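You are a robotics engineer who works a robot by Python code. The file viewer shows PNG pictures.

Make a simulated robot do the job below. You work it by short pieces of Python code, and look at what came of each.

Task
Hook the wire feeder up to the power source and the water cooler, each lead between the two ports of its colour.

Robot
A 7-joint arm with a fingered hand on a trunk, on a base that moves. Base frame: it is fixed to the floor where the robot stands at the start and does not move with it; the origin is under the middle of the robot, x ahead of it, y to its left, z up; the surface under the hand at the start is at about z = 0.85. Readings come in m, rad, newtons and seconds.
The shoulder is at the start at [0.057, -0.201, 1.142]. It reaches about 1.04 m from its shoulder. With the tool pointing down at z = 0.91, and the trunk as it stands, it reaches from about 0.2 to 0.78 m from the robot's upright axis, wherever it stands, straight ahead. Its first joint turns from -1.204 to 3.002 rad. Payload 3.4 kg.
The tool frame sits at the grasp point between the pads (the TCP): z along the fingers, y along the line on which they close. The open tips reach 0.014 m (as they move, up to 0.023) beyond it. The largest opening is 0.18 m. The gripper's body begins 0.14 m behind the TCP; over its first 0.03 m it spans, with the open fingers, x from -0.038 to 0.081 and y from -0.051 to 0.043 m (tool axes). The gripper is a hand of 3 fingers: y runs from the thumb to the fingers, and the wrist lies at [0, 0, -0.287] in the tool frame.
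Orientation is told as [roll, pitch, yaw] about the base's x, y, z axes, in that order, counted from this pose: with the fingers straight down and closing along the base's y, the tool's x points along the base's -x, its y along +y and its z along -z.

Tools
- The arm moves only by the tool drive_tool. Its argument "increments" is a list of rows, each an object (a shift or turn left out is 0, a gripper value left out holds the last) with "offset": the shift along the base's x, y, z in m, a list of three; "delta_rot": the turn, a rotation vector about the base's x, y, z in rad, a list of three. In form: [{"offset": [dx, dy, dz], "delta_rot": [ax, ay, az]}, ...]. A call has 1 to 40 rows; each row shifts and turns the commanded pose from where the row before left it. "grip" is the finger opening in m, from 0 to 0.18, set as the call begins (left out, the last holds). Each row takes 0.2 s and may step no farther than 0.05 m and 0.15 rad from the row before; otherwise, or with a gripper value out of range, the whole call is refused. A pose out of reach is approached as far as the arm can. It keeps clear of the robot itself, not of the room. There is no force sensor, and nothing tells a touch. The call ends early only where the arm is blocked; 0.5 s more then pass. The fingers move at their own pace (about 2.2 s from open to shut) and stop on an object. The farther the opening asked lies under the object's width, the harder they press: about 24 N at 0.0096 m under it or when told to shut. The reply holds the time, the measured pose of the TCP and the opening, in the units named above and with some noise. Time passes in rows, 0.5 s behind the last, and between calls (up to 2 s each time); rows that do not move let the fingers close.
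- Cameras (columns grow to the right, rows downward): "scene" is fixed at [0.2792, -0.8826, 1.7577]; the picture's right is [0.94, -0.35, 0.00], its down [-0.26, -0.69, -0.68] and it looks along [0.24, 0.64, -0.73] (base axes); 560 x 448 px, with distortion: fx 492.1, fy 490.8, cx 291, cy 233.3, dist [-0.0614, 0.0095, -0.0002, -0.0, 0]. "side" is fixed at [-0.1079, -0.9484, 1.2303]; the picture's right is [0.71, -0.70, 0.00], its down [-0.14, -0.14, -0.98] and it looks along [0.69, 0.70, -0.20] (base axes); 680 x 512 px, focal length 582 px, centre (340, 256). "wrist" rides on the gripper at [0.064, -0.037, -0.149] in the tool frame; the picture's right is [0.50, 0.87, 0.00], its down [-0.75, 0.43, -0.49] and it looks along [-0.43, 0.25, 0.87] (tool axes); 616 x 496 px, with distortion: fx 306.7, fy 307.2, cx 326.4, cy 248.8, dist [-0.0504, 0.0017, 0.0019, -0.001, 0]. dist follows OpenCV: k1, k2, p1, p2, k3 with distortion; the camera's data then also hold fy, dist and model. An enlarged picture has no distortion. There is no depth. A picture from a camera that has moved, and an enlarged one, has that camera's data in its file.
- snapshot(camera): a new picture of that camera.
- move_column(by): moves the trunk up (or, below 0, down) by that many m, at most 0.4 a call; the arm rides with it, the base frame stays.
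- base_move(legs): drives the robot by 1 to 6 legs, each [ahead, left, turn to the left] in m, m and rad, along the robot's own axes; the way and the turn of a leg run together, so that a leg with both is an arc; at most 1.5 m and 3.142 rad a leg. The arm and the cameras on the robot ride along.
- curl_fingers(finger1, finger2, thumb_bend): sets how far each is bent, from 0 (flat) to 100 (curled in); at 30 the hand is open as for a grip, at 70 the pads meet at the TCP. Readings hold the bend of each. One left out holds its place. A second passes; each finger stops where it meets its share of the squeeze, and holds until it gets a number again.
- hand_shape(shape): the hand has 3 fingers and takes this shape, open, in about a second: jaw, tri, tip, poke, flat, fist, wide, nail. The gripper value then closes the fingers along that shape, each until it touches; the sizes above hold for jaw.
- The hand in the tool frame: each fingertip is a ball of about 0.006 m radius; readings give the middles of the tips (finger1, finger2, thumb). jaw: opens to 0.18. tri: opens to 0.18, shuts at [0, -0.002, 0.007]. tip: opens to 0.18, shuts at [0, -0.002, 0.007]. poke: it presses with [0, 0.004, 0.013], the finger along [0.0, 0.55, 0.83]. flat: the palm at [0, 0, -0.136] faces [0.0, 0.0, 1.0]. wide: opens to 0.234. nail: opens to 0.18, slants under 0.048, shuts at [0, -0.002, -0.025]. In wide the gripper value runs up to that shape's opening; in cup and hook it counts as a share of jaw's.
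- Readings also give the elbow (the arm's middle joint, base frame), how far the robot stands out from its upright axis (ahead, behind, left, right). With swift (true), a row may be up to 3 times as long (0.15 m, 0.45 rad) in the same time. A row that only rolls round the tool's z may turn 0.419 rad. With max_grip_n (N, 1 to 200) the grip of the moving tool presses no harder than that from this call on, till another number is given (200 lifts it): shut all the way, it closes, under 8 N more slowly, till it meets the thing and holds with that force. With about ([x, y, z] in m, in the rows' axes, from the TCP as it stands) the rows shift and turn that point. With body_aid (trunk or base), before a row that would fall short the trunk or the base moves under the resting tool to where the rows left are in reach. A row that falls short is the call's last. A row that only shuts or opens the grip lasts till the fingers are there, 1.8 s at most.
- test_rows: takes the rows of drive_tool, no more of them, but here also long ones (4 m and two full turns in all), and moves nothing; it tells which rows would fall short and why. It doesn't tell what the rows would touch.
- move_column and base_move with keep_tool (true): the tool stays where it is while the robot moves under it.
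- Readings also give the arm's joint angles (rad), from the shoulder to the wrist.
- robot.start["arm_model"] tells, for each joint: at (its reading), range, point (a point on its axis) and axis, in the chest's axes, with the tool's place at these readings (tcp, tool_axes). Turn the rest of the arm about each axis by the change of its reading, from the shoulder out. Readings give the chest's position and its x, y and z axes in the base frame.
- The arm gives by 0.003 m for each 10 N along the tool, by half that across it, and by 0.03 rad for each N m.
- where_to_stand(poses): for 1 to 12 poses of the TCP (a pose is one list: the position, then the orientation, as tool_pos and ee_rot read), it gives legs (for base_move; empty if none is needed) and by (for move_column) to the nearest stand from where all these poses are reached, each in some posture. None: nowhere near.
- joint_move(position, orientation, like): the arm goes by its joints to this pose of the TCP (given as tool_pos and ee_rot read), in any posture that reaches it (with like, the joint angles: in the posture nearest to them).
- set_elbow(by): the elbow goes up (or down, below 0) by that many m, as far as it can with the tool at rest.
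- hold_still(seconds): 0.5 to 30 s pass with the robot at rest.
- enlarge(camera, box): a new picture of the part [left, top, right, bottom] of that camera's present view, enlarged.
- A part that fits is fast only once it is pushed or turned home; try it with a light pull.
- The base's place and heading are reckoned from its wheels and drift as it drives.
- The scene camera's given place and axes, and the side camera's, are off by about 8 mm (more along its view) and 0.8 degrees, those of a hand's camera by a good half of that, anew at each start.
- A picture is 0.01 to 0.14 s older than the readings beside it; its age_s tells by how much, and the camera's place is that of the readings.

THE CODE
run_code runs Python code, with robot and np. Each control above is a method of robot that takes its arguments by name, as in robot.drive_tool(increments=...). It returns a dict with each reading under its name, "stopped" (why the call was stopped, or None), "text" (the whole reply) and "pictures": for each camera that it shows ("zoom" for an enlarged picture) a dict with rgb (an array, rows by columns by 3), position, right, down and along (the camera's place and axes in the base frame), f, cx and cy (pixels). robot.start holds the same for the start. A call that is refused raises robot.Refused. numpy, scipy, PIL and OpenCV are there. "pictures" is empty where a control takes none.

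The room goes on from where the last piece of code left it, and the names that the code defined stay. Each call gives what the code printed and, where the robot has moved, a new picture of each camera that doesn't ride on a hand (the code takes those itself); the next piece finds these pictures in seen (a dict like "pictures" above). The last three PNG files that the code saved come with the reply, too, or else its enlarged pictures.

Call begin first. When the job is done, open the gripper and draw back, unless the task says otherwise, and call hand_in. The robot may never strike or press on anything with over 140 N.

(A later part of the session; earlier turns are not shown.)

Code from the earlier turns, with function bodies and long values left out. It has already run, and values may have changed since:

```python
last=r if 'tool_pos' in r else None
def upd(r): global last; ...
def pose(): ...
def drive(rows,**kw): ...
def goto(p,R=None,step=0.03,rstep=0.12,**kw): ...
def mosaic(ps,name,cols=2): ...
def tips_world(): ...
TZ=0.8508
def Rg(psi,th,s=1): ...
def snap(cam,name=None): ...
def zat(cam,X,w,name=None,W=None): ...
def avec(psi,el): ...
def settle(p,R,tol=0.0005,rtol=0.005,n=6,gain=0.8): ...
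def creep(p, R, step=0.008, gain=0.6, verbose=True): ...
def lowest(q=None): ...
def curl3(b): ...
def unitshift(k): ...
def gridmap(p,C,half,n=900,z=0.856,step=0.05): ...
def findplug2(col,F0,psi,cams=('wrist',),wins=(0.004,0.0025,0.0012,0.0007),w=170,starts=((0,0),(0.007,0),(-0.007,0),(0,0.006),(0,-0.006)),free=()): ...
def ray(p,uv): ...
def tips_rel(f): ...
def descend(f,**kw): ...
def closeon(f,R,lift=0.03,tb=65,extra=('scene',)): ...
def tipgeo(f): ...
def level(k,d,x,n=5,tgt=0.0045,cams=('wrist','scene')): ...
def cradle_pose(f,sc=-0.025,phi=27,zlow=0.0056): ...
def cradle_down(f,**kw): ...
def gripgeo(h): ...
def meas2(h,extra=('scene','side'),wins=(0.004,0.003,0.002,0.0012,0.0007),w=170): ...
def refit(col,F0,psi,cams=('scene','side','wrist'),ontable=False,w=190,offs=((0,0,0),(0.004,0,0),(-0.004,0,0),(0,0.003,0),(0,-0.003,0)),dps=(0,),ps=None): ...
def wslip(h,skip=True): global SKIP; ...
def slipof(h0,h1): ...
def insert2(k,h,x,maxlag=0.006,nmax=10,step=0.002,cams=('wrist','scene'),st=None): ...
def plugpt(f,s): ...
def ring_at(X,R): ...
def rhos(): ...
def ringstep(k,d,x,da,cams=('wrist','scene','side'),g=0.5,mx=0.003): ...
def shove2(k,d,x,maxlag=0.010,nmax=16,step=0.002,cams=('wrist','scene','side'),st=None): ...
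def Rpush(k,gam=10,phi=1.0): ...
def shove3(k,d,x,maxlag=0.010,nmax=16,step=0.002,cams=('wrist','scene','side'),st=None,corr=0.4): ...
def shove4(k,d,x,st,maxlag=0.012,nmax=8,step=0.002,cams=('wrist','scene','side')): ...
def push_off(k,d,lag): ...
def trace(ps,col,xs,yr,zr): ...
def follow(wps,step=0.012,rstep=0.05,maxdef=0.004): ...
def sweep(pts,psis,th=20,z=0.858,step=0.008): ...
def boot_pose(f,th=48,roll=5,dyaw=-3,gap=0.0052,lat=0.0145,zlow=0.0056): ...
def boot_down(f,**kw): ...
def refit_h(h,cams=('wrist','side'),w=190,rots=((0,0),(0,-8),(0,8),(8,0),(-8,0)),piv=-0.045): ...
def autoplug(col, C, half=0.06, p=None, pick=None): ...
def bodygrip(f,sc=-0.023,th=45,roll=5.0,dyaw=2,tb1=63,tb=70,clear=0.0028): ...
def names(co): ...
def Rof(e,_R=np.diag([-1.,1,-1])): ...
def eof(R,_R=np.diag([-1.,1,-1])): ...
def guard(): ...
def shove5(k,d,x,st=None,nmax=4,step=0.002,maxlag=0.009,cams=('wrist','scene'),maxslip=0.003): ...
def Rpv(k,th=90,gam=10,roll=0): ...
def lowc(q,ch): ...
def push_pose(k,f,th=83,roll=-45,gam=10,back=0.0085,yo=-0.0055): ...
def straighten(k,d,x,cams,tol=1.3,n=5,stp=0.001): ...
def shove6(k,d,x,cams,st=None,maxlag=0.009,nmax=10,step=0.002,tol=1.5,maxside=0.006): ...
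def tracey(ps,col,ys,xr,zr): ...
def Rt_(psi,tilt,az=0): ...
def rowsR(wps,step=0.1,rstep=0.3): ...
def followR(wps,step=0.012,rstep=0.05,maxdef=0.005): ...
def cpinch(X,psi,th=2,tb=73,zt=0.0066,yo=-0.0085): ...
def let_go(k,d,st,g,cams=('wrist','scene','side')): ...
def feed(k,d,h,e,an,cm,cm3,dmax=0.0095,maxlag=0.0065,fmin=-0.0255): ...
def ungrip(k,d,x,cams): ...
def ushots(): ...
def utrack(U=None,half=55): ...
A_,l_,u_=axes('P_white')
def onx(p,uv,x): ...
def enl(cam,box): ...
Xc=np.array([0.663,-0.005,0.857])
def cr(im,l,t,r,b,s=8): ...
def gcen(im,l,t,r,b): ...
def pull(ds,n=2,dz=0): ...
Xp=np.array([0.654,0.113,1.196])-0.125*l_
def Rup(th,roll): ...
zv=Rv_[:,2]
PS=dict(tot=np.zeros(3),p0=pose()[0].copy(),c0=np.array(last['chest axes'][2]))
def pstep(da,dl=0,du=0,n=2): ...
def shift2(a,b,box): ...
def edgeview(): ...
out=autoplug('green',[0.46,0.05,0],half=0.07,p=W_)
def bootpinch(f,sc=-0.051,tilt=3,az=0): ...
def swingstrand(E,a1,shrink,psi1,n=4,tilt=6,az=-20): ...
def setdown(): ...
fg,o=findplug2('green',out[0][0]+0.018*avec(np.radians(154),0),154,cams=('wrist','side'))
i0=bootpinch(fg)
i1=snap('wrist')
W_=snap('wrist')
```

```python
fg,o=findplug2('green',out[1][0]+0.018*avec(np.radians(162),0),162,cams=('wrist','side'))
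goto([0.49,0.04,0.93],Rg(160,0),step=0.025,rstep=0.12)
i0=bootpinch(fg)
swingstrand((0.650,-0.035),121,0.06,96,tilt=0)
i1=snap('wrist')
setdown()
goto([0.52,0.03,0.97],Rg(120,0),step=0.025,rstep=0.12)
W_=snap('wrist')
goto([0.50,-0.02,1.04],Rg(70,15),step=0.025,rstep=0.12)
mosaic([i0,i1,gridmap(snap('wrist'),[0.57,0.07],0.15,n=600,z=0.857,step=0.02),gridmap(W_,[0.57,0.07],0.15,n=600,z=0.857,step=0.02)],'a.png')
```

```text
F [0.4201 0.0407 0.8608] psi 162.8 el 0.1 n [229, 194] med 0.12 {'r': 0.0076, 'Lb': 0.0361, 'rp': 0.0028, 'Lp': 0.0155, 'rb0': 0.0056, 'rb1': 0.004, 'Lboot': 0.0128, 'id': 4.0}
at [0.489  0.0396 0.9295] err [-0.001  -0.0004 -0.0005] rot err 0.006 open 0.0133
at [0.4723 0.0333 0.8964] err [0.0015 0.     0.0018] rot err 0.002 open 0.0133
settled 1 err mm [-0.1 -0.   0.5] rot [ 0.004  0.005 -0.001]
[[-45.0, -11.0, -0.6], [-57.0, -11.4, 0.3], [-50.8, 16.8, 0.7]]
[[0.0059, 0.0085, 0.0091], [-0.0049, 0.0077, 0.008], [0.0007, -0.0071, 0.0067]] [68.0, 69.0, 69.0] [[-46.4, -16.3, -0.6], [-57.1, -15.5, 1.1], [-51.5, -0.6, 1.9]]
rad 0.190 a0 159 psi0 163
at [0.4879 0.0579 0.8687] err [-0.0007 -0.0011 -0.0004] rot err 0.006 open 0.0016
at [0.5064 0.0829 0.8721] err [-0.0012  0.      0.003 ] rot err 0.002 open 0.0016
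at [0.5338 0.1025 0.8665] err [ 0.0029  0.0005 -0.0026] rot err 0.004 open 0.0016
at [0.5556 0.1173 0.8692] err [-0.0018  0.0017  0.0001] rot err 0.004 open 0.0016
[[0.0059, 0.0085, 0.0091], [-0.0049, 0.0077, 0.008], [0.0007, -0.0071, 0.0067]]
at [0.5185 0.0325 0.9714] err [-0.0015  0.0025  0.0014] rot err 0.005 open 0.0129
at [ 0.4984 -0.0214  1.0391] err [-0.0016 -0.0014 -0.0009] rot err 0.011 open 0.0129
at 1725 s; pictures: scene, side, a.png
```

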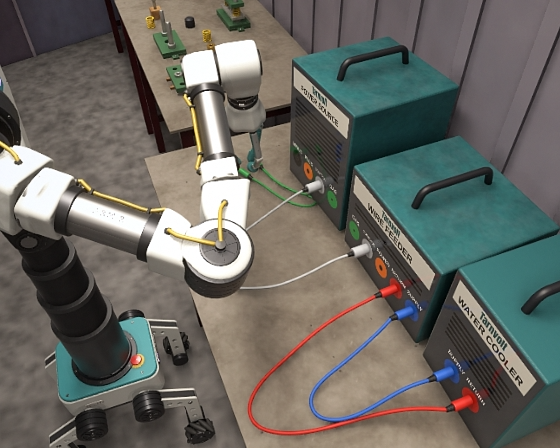

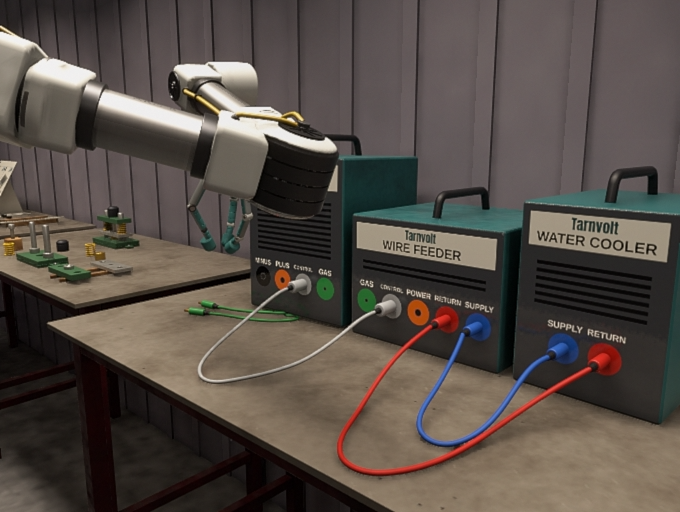

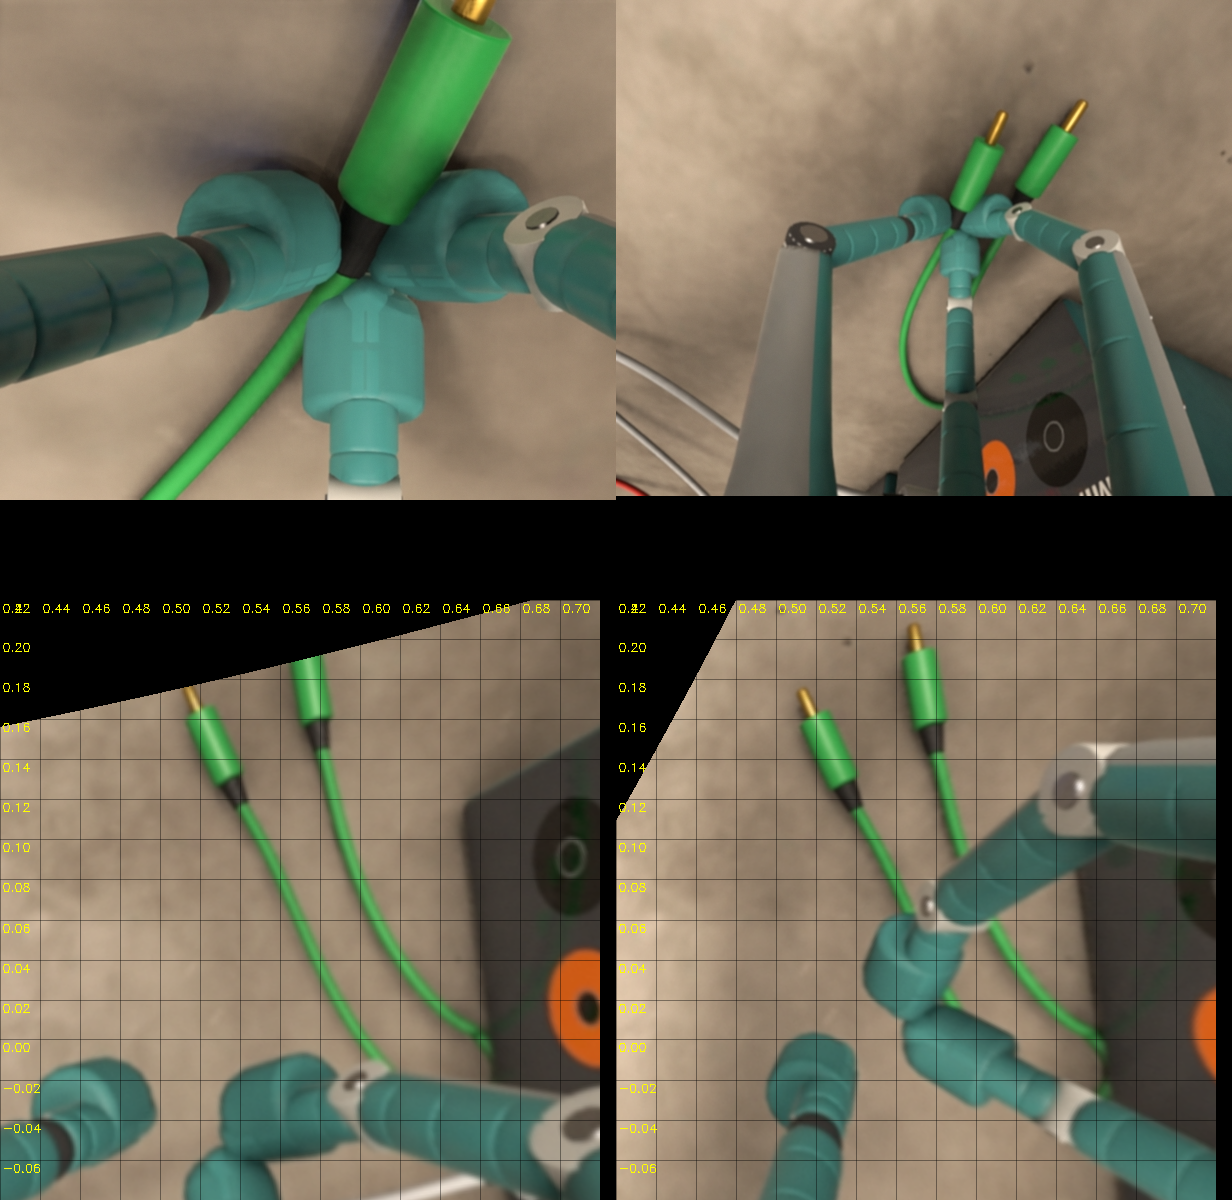

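```python
curl3(70)
Rv_=Rup(111,-90);zv=Rv_[:,2]
followR([([0.53,0.02,1.11],Rg(25,45)),([0.57,0.0,1.13],Rup(80,-45)),(Xp-0.06*zv+[0,0,0.008],Rv_)],step=0.02,rstep=0.1)
ps_=Xp-0.023*A_;ps_[2]=1.160
goto(ps_,Rv_,step=0.008);settle(ps_,Rv_,n=2);print(lowest())
U0=ushots()
PS=dict(tot=np.zeros(3),p0=pose()[0].copy(),c0=np.array(last['chest axes'][2]))
pstep(0.005)
for i in range(14):
    lag,F_,t,s_=pstep(0.0028,-0.0007,0.0018)
    if s_ or np.linalg.norm(lag)>0.03 or F_>86 or t['gas'][2]>2.5: break
mosaic([snap('wrist'),zat('scene',Xp,120),zat('side',Xc,50),zat('scene',np.array([0.62,0.0,0.86]),100)],'a.png')
```

```text
at [0.5309 0.0197 1.1102] err [ 0.0009 -0.0003  0.0002] rot err 0.006 open 0.0
   finger give 0.0 [ 1.05  0.57 -1.17  2.46  0.59 -1.69  2.69] {'elbow': 0.195, 'wrist': 0.393, 'fore': 0.366}
at [ 0.57   -0.0013  1.1299] err [ 0.     -0.0013 -0.0001] rot err 0.003 open 0.0
   finger give 1.4 [ 1.12  0.59 -1.76  2.32 -0.41 -1.65  2.42] {'elbow': 0.203, 'wrist': 0.259, 'fore': 0.209}
at [ 0.614  -0.0176  1.1506] err [0.0001 0.0004 0.0011] rot err 0.004 open 0.0
   finger give 1.4 [ 1.27  0.55 -2.1   1.9  -0.92 -1.65  2.09] {'elbow': 0.239, 'wrist': 0.126, 'fore': 0.088}
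at [ 0.6454 -0.0137  1.1598] err [-0.0012  0.0002 -0.0002] rot err 0.004 open 0.0
settled 1 err mm [ 0.6 -0.5 -1.2] rot [-0.002 -0.002  0.006]
{'elbow': 0.249, 'wrist': 0.138, 'fore': 0.101}
cmd 5 lag [-1.5  1.2  0.2] F 1 (0 0 1) [-0. -0. -0.] [-0. -0. -0.] [[5, 4, 8], [-6, 3, 8], [0, -7, 8]]
cmd 8 lag [0.2 0.8 1.2] F 6 (4 1 4) [0. 0. 0.] [0. 0. 0.] [[5, 4, 8], [-6, 3, 8], [1, -7, 7]]
cmd 11 lag [2.8 0.2 2.9] F 17 (13 3 10) [0.2 0.1 0.1] [0.1 0.1 0.1] [[5, 4, 8], [-6, 3, 7], [0, -6, 8]]
cmd 13 lag [ 4.9 -1.2  5.5] F 29 (22 4 18) [0.1 0.1 0.2] [0.1 0.1 0.1] [[5, 4, 8], [-6, 3, 7], [1, -7, 7]]
cmd 16 lag [ 6.4 -2.2  4.2] F 26 (22 2 14) [0.4 0.1 0.4] [0.2 0.2 0.4] [[5, 4, 8], [-5, 3, 8], [0, -6, 4]]
cmd 19 lag [ 9.7 -2.6  1.9] F 26 (26 2 6) [0.5 0.1 0.5] [0.2 0.2 0.4] [[5, 4, 8], [-6, 3, 6], [0, -7, 6]]
cmd 22 lag [12.  -2.4  6.2] F 42 (36 3 21) [0.6 0.2 0.6] [0.3 0.3 0.4] [[6, 4, 8], [-6, 4, 7], [0, -6, 6]]
cmd 25 lag [15.2 -2.8  9.8] F 55 (45 2 33) [0.9 0.1 0.9] [0.3 0.  0.9] [[6, 5, 8], [-6, 5, 8], [0, -4, 7]]
cmd 27 lag [15.5 -2.5  9.7] F 56 (45 2 32) [1.  0.2 0.9] [0.3 0.1 0.9] [[6, 5, 8], [-6, 4, 7], [0, -5, 6]]
cmd 30 lag [19.4 -4.5 11.4] F 66 (54 4 38) [1.1 0.2 0.9] [0.3 0.1 0.9] [[6, 4, 8], [-6, 4, 7], [0, -5, 6]]
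cmd 33 lag [21.5 -3.4 13.1] F 74 (59 6 44) [1.1 0.2 1. ] [0.4 0.1 1. ] [[6, 4, 8], [-6, 4, 9], [0, -4, 6]]
cmd 36 lag [23.5 -5.4 14.8] F 82 (65 6 49) [1.6 0.3 1.4] [0.7 0.4 1.3] [[6, 4, 7], [-6, 4, 7], [0, -3, 4]]
cmd 39 lag [27.9 -7.  16.1] F 92 (74 7 54) [1.7 0.2 1.5] [0.7 0.4 1.4] [[6, 3, 8], [-6, 3, 8], [1, -4, 6]]
at 1749 s; pictures: scene, side, a.png
```

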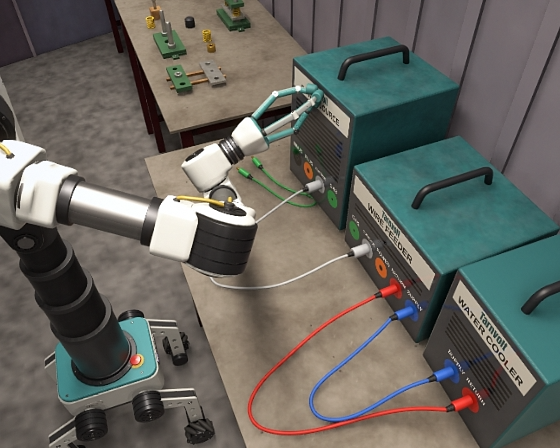

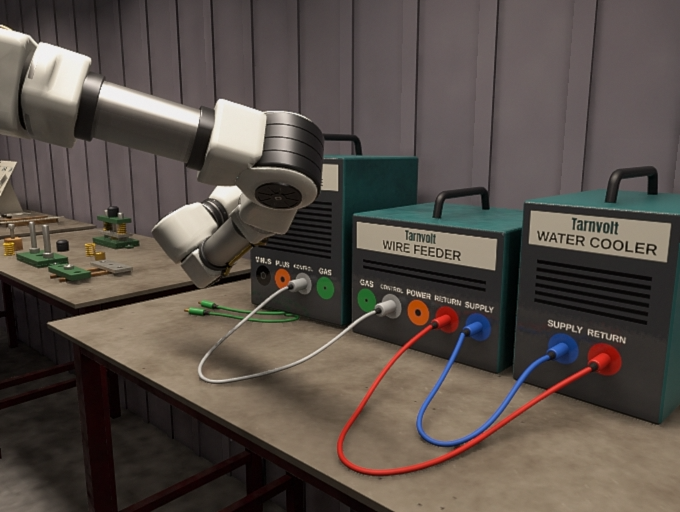

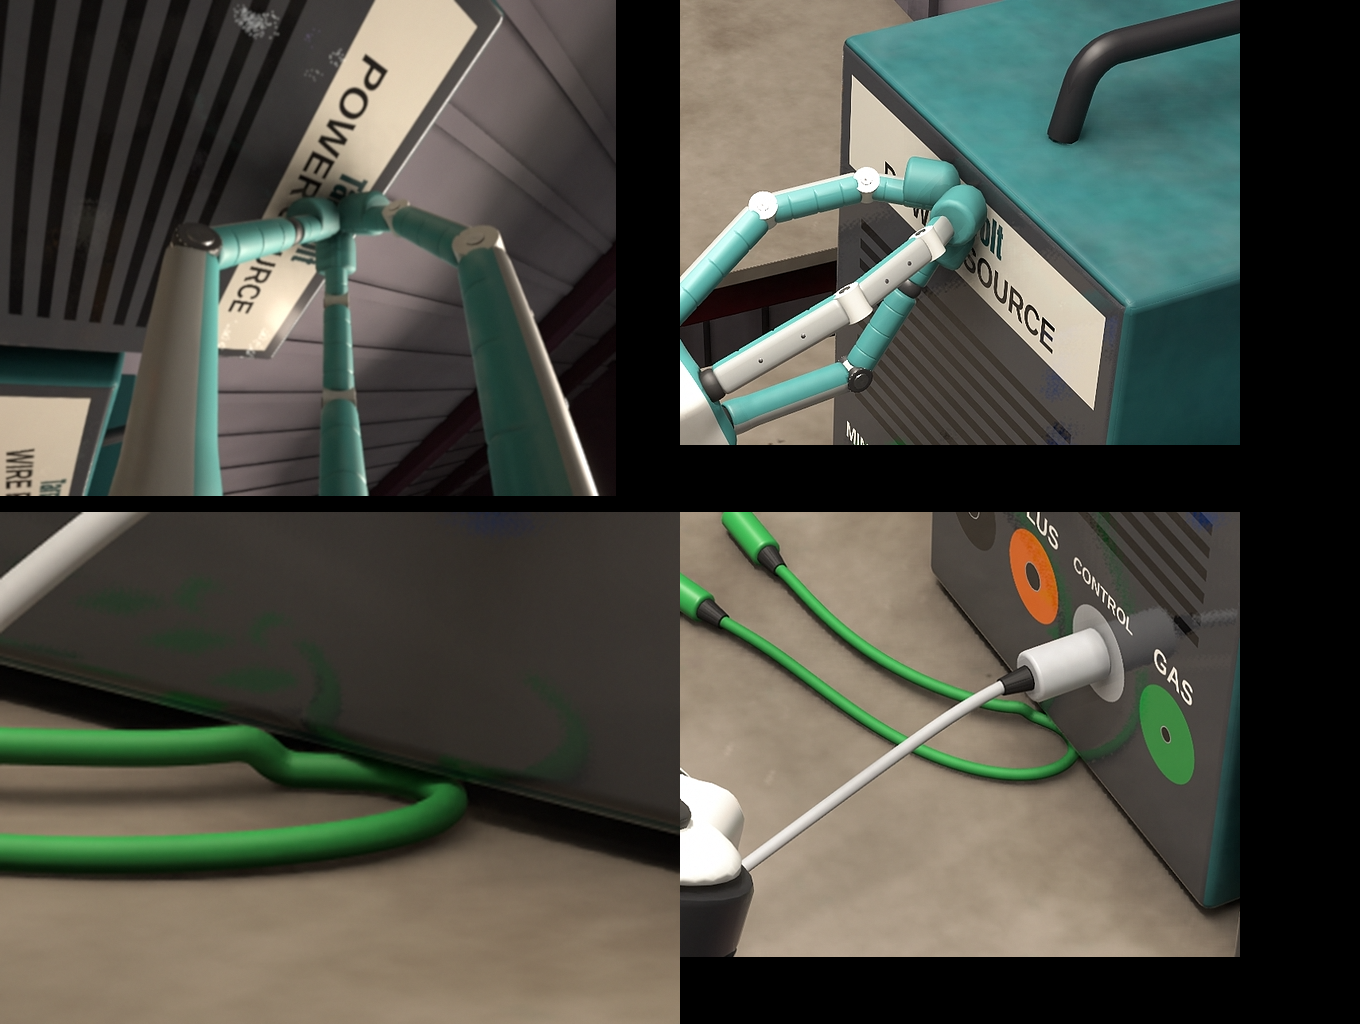

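```python
for i in range(10):
    lag,F_,t,s_=pstep(0.0011,0,0.0008)
    if s_ or np.linalg.norm(lag)>0.038 or F_>103 or t['gas'][2]>5.5: break
mosaic([zat('side',Xc,80),zat('scene',np.array([0.62,0.0,0.86]),100)]+edgeview(),'a.png')
```

```text
cmd 40 lag [26.8 -7.1 15.4] F 90 (73 6 51) [2.3 0.3 2.1] [0.9 0.4 2. ] [[7, 3, 6], [-5, 3, 7], [0, -4, 4]]
cmd 41 lag [30. -5. 16.] F 94 (77 10 53) [2.7 0.4 2.4] [1.1 0.4 2.5] [[5, 2, 9], [-5, 2, 9], [1, -4, 7]]
cmd 42 lag [29.9 -6.6 15.3] F 92 (76 11 51) [3.8 0.7 3.3] [1.6 0.8 3.1] [[6, 3, 9], [-5, 2, 10], [1, -4, 7]]
cmd 43 lag [29.1 -6.  14.9] F 89 (74 10 50) [6.1 0.7 5.2] [2.5 0.8 5.3] [[6, 3, 9], [-5, 2, 10], [1, -4, 7]]
cmd 44 lag [28.6 -6.7 14.1] F 87 (73 10 47) [6.8 1.  5.7] [2.6 1.  5.5] [[6, 3, 9], [-5, 2, 10], [1, -4, 7]]
cmd 45 lag [28.1 -6.7 15.2] F 91 (75 9 51) [8.3 1.2 6.8] [3.4 1.5 6.6] [[6, 3, 9], [-5, 2, 10], [1, -4, 7]]
at 1753 s; pictures: scene, side, a.png
```

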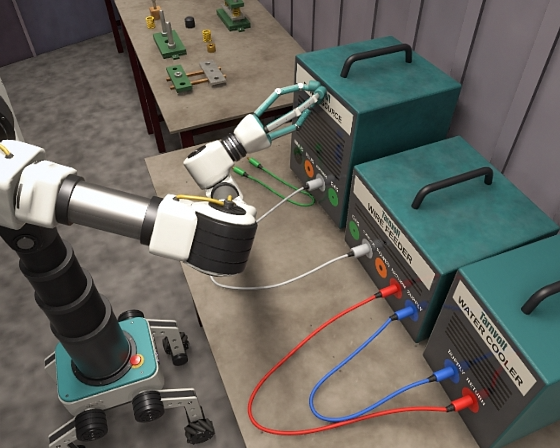

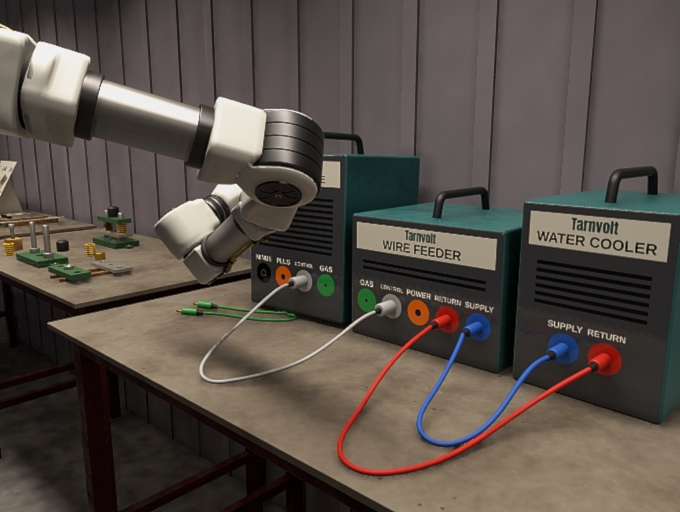

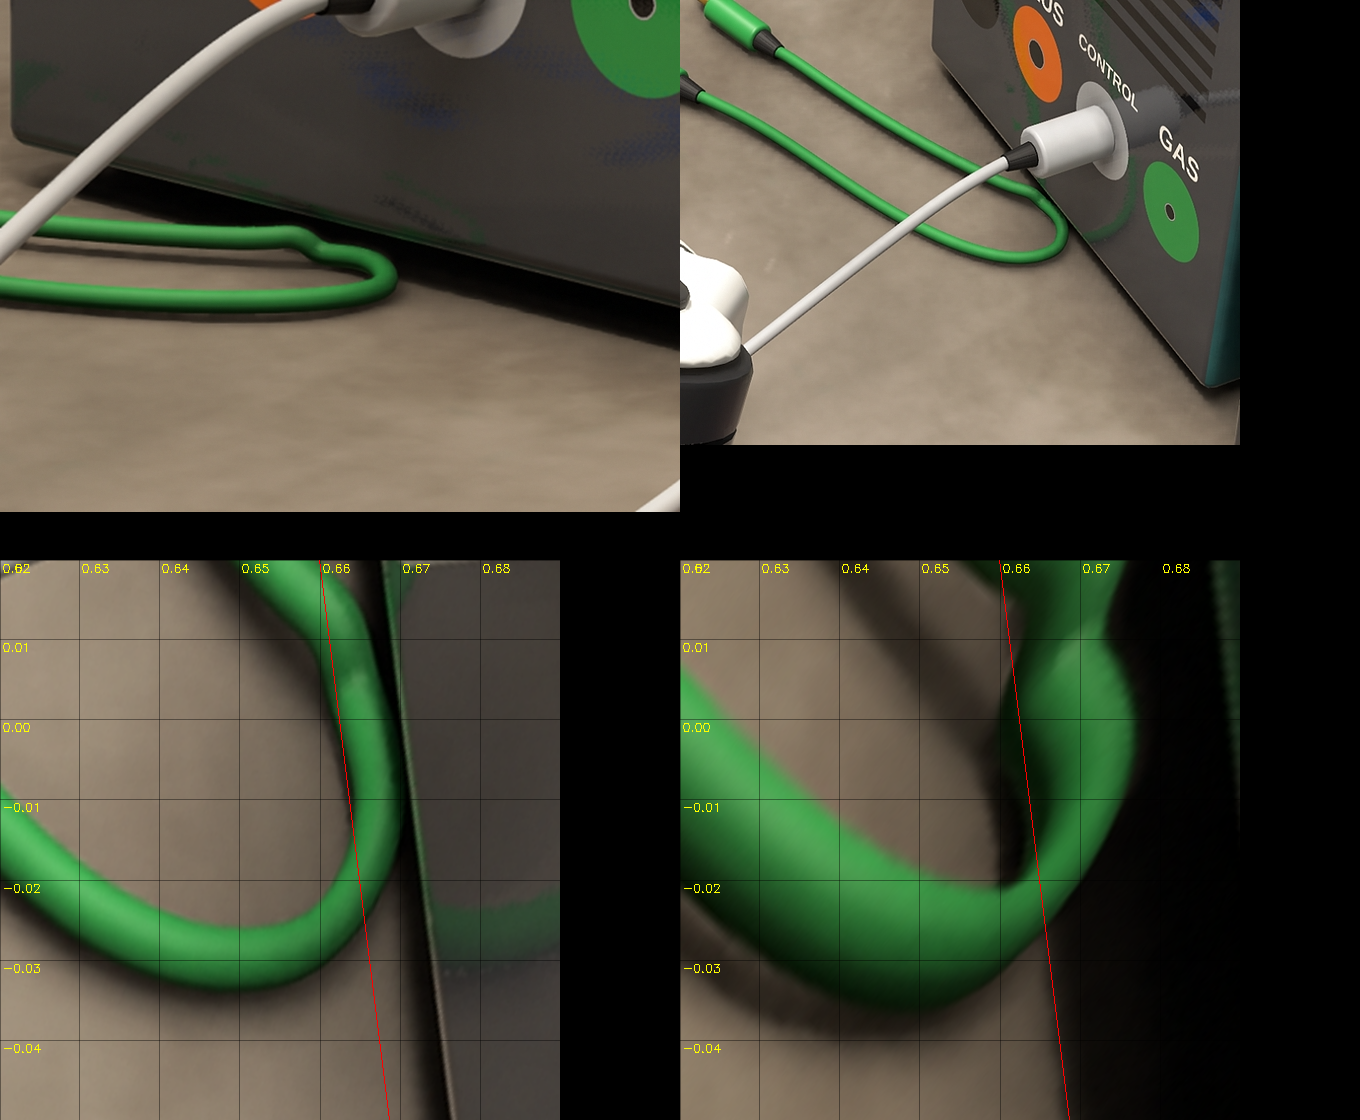

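```python
pz=zat('scene',np.array([0.59,0.07,0.855]),130)
g0=gridmap(pz,[0.57,0.07],0.15,n=750,z=0.856,step=0.02)
REL2=pz
for i in range(8):
    lag,F_,t,s_=pstep(-0.0015,0,-0.0012)
i0=zat('side',Xc,50)
mosaic([g0,i0]+edgeview(),'a.png')
```

```text
cmd 44 lag [26.8 -6.7 14.1] F 87 (73 9 47) [8.5 1.1 7.1] [3.3 1.1 6.9] [[6, 3, 9], [-5, 2, 10], [1, -4, 7]]
cmd 42 lag [27.6 -5.9 14.5] F 90 (75 8 48) [6.  1.  4.9] [2.3 1.  4.6] [[6, 3, 9], [-5, 2, 10], [1, -4, 7]]
cmd 41 lag [27.9 -6.1 14.1] F 89 (75 8 47) [4.5 0.6 4. ] [1.7 0.6 3.8] [[6, 3, 9], [-5, 2, 10], [1, -4, 7]]
cmd 39 lag [25.5 -7.4 13.6] F 87 (74 10 45) [3.8 0.6 3.3] [1.6 0.7 3.1] [[6, 3, 9], [-5, 2, 10], [0, -4, 8]]
cmd 38 lag [24.5 -7.4 12.9] F 85 (72 9 43) [3.5 0.5 3. ] [1.4 0.6 2.8] [[6, 3, 9], [-5, 2, 10], [0, -4, 8]]
cmd 36 lag [24.1 -6.5 13.7] F 86 (72 8 46) [2.9 0.4 2.4] [1.  0.2 2.4] [[6, 3, 9], [-5, 2, 10], [0, -4, 8]]
cmd 35 lag [23.2 -6.5 12.3] F 81 (70 6 41) [2.5 0.5 1.9] [0.9 0.3 1.8] [[6, 3, 9], [-5, 2, 10], [0, -4, 8]]
cmd 33 lag [22.  -6.4 11.5] F 77 (66 4 38) [2.1 0.4 1.8] [0.7 0.2 1.7] [[6, 3, 9], [-5, 2, 10], [0, -4, 8]]
at 1758 s; pictures: scene, side, a.png
```

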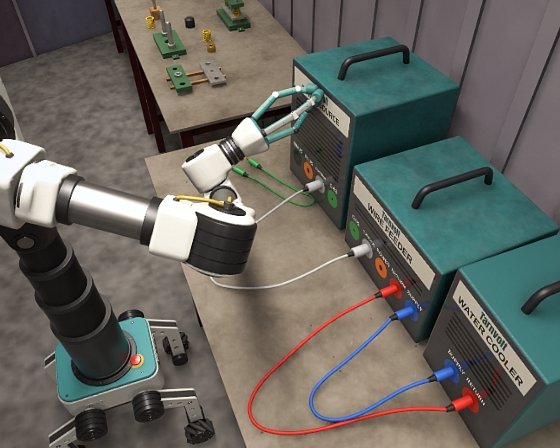

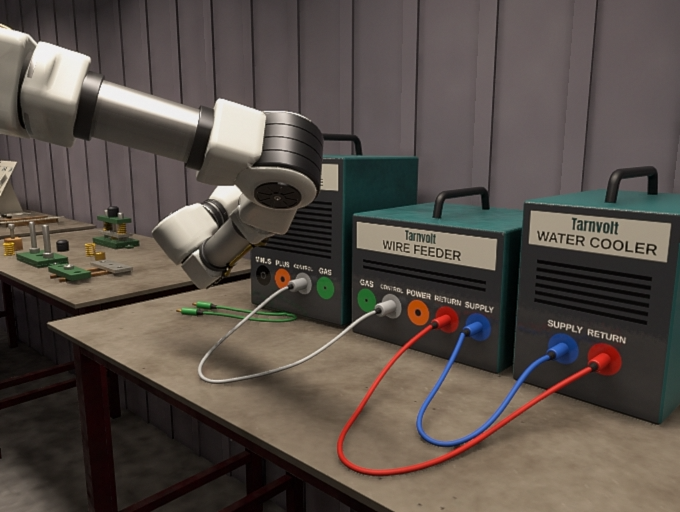

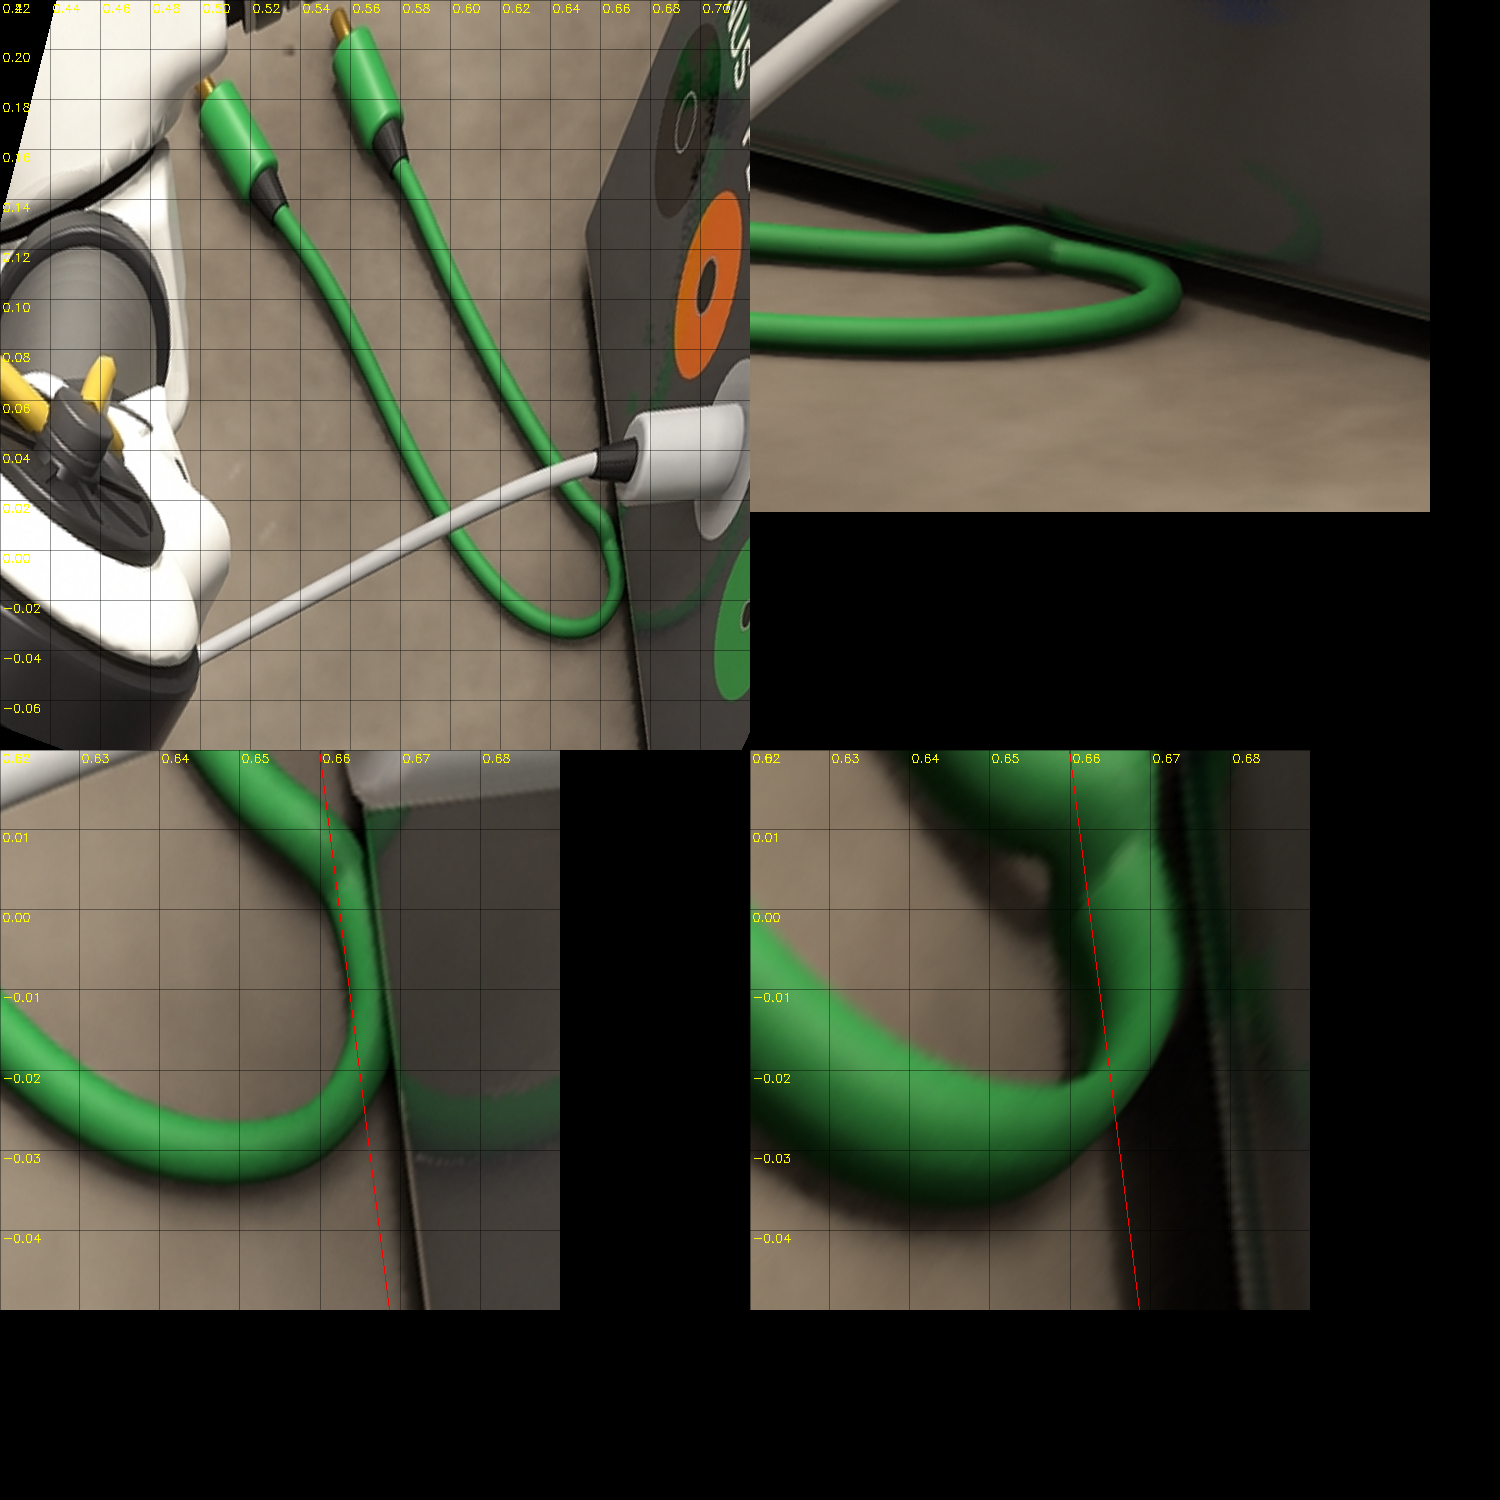

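```python
ims=[]
for cyc in range(2):
    for i in range(9):
        lag,F_,t,s_=pstep(0.0014,0,0.0012)
        if s_ or np.linalg.norm(lag)>0.038 or F_>101 or t['gas'][2]>4.8: break
    ims.append(edgeview()[0])
    for j in range(10):
        lag,F_,t,s_=pstep(-0.0018,0,-0.0015)
        if F_<74: break
    ims.append(edgeview()[0])
mosaic(ims,'a.png')
```

```text
cmd 35 lag [23.5 -6.4 12.8] F 81 (68 3 43) [1.8 0.3 1.6] [0.7 0.1 1.5] [[6, 3, 9], [-5, 2, 10], [0, -4, 8]]
cmd 36 lag [24.4 -6.4 13.5] F 83 (70 3 45) [2.4 0.5 1.9] [1.  0.4 1.9] [[6, 3, 9], [-5, 2, 10], [0, -4, 8]]
cmd 37 lag [26.5 -6.5 13.3] F 84 (71 5 44) [3.  0.5 2.5] [1.1 0.3 2.4] [[6, 3, 9], [-5, 2, 10], [0, -4, 8]]
cmd 39 lag [26.3 -6.4 13.7] F 87 (73 8 46) [3.6 0.5 3. ] [1.4 0.6 2.9] [[6, 3, 9], [-5, 2, 10], [0, -4, 8]]
cmd 40 lag [27.2 -6.5 14.4] F 90 (75 9 48) [4.2 0.5 3.6] [1.6 0.6 3.5] [[6, 3, 9], [-5, 2, 10], [0, -4, 8]]
cmd 42 lag [27.7 -6.4 15.7] F 94 (77 12 52) [5.5 0.7 4.6] [2.2 0.8 4.4] [[6, 3, 9], [-5, 2, 10], [0, -4, 8]]
cmd 43 lag [27.7 -6.8 16.1] F 96 (79 11 54) [6.5 1.1 5.3] [2.6 1.  5.1] [[6, 3, 9], [-5, 2, 10], [0, -4, 8]]
cmd 41 lag [26.3 -6.  14. ] F 89 (75 12 47) [6.2 0.8 5.2] [2.4 0.7 5.1] [[6, 3, 9], [-5, 2, 10], [0, -4, 8]]
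cmd 39 lag [24.6 -5.7 14.9] F 89 (73 12 50) [4.7 1.  3.7] [1.8 0.7 3.5] [[6, 3, 9], [-5, 2, 10], [0, -4, 8]]
cmd 38 lag [25.7 -6.  14.4] F 86 (71 10 48) [3.5 0.5 2.9] [1.3 0.5 2.7] [[6, 3, 9], [-5, 2, 10], [0, -4, 8]]
cmd 36 lag [24.6 -6.9 13.3] F 79 (65 7 44) [2.8 0.5 2.2] [1.1 0.5 2.2] [[6, 3, 9], [-5, 2, 10], [0, -4, 8]]
cmd 34 lag [23.1 -6.9 12.2] F 75 (63 7 41) [2.2 0.4 1.8] [0.9 0.3 1.7] [[6, 5, 8], [-5, 2, 10], [0, -4, 8]]
cmd 32 lag [17.9 -6.1 10. ] F 61 (51 0 33) [1.4 0.2 1.1] [0.5 0.2 1.1] [[7, 3, 5], [-6, 4, 4], [0, -4, 3]]
cmd 34 lag [22.2 -5.8 12.3] F 74 (62 4 41) [1.6 0.3 1.2] [0.7 0.3 1.2] [[6, 4, 8], [-5, 4, 9], [0, -3, 7]]
cmd 35 lag [23.6 -5.8 13.2] F 79 (65 5 44) [1.5 0.3 1.3] [0.7 0.3 1.2] [[6, 4, 8], [-5, 4, 9], [0, -3, 7]]
cmd 36 lag [25.  -5.8 14.2] F 84 (69 7 47) [1.6 0.3 1.3] [0.7 0.4 1.2] [[6, 3, 10], [-5, 3, 10], [0, -3, 7]]
cmd 38 lag [26.  -5.5 12.8] F 79 (66 8 43) [2.6 0.3 2.3] [1.1 0.5 2.2] [[6, 3, 10], [-5, 3, 10], [0, -3, 7]]
cmd 39 lag [26.  -5.4 15.5] F 90 (73 10 52) [3.3 0.5 2.8] [1.3 0.4 2.8] [[6, 3, 10], [-5, 3, 10], [0, -3, 7]]
cmd 41 lag [26.9 -5.5 16.2] F 94 (76 11 54) [4.  0.5 3.4] [1.6 0.4 3.2] [[6, 3, 10], [-5, 3, 10], [0, -3, 7]]
cmd 42 lag [27.9 -6.6 14.6] F 91 (76 12 49) [5.3 0.8 4.3] [2.1 0.8 4.1] [[6, 3, 10], [-5, 3, 10], [0, -3, 7]]
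cmd 43 lag [27.5 -6.2 14.6] F 90 (74 12 49) [6.8 0.7 5.9] [2.7 1.  5.7] [[6, 3, 10], [-5, 3, 10], [0, -3, 7]]
cmd 42 lag [25.7 -5.3 13.4] F 85 (71 12 45) [3.  0.4 2.6] [1.2 0.3 2.5] [[6, 3, 4], [-7, 3, 3], [0, -5, 2]]
cmd 40 lag [27.3 -6.2 15.1] F 93 (77 13 50) [4.1 0.6 3.4] [1.6 0.4 3.3] [[6, 3, 9], [-5, 4, 9], [0, -3, 8]]
cmd 38 lag [26.3 -5.5 13.1] F 85 (72 12 44) [3.2 0.4 2.8] [1.3 0.4 2.7] [[6, 3, 9], [-5, 4, 9], [0, -3, 8]]
cmd 36 lag [25.  -5.6 12. ] F 79 (67 9 40) [2.5 0.3 2.1] [1.  0.4 2. ] [[6, 3, 9], [-5, 4, 9], [0, -3, 8]]
cmd 34 lag [23.8 -6.2 11. ] F 75 (65 7 37) [2.2 0.3 1.8] [0.8 0.3 1.6] [[6, 3, 9], [-5, 4, 9], [0, -3, 8]]
cmd 33 lag [22.8 -6.5 10.2] F 71 (63 5 34) [1.8 0.3 1.5] [0.7 0.1 1.4] [[6, 3, 9], [-5, 4, 9], [0, -3, 8]]
at 1778 s; pictures: scene, side, a.png
```

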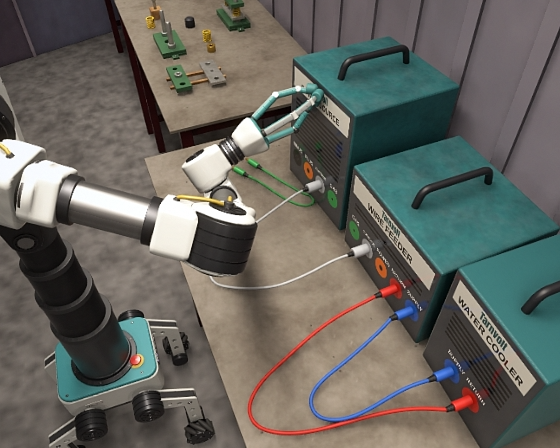

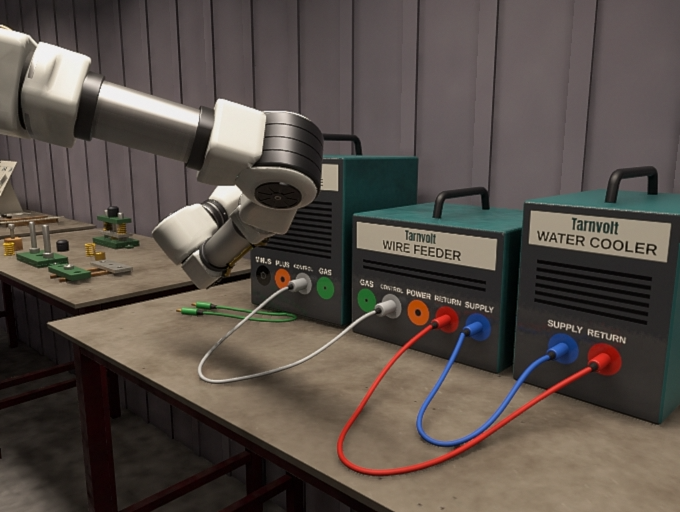

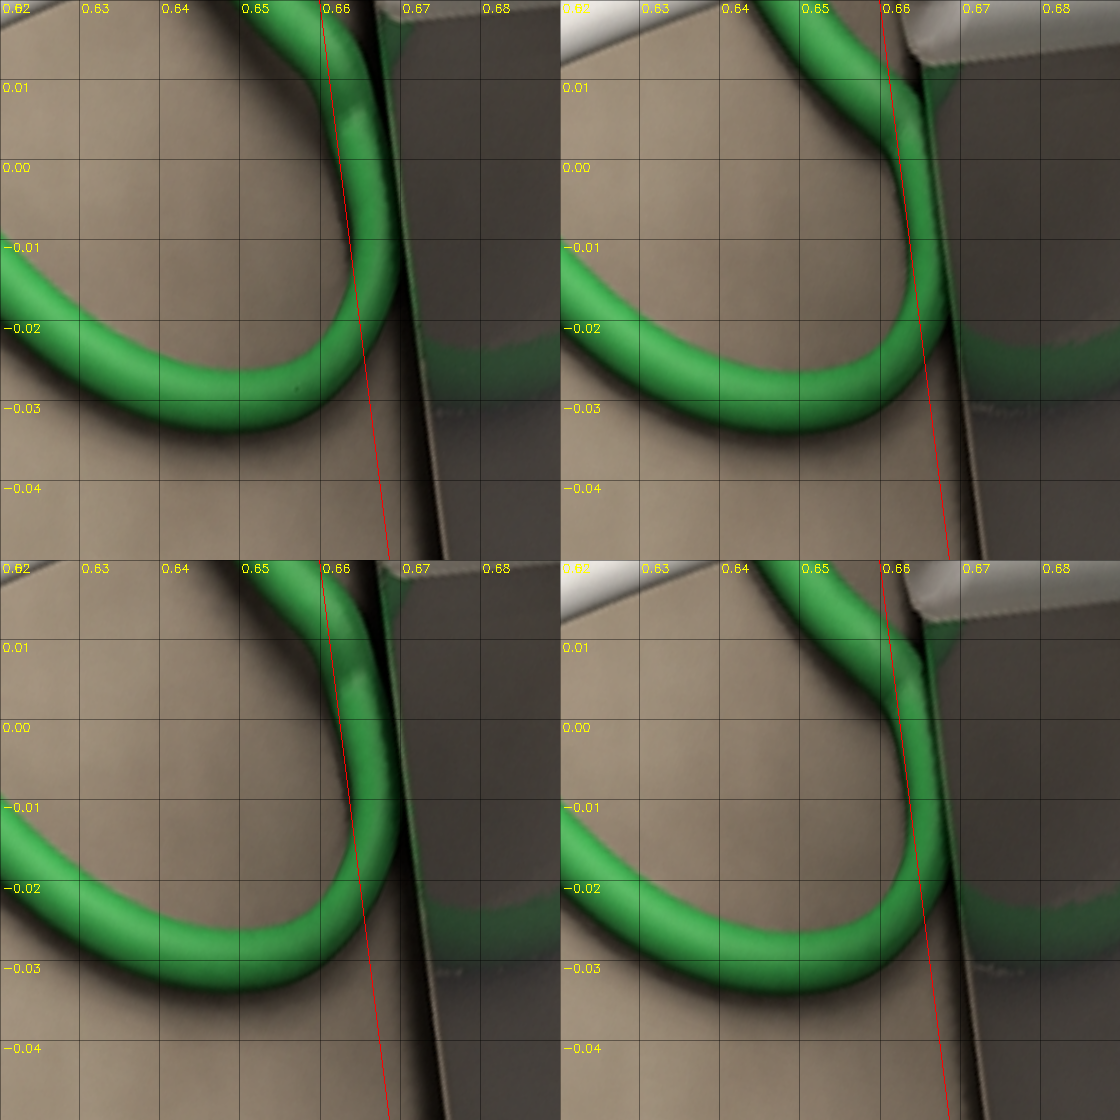

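```python
while A_@PS['tot']>0.002:
    fr_=min(1,0.005/(A_@PS['tot']));lag,F_,t,s_=pstep(-fr_*(A_@PS['tot']),-fr_*(l_@PS['tot']),-fr_*(u_@PS['tot']))
goto(pose()[0]-0.04*zv,step=0.012)
print(utrack(),unitshift('P_white'))
mosaic([zat('side',Xc,50),zat('scene',Xc,44)]+edgeview(),'a.png')
```

```text
cmd 28 lag [18.  -5.6  8.7] F 62 (54 3 29) [1.3 0.1 1. ] [0.6 0.3 1. ] [[6, 4, 9], [-5, 5, 9], [0, -2, 8]]
cmd 23 lag [ 9.4 -4.   3.7] F 33 (30 -5 12) [ 0.5 -0.1  0.4] [ 0.1 -0.1  0.4] [[7, 4, 6], [-7, 5, 5], [0, -4, 3]]
cmd 18 lag [ 8.1 -1.1  2. ] F 26 (25 5 7) [ 0.5 -0.   0.4] [ 0.2 -0.1  0.4] [[6, 5, 9], [-6, 4, 9], [0, -3, 7]]
cmd 13 lag [ 3.2  0.  -0.3] F 14 (13 5 -1) [0.5 0.1 0.3] [0.3 0.2 0.3] [[8, 5, 8], [-8, 5, 8], [0, -3, 7]]
cmd 8 lag [4.4 0.  1.5] F 15 (13 4 5) [-0.1 -0.1 -0. ] [ 0.  -0.  -0.1] [[6, 4, 8], [-7, 3, 8], [0, -9, 9]]
cmd 3 lag [-0.3  1.1  0.8] F 3 (0 0 3) [-0.1 -0.1 -0.1] [-0.  -0.  -0.1] [[6, 4, 8], [-6, 4, 8], [-1, -8, 6]]
cmd -0 lag [0.5 0.7 0.8] F 3 (0 0 3) [-0.1 -0.1 -0.1] [-0.  -0.  -0.1] [[6, 4, 8], [-6, 4, 8], [-1, -8, 6]]
at [ 0.6087 -0.0199  1.1461] err [ 0.0002 -0.0011  0.    ] rot err 0.000 open 0.0
{'fr': array([-0.1, -0.1, -0.1]), 'rr': array([-0., -0., -0.]), 'gas': array([-0. , -0. , -0.1])} [ 0.1 -0.6  1.6]
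at 1785 s; pictures: scene, side, a.png
```

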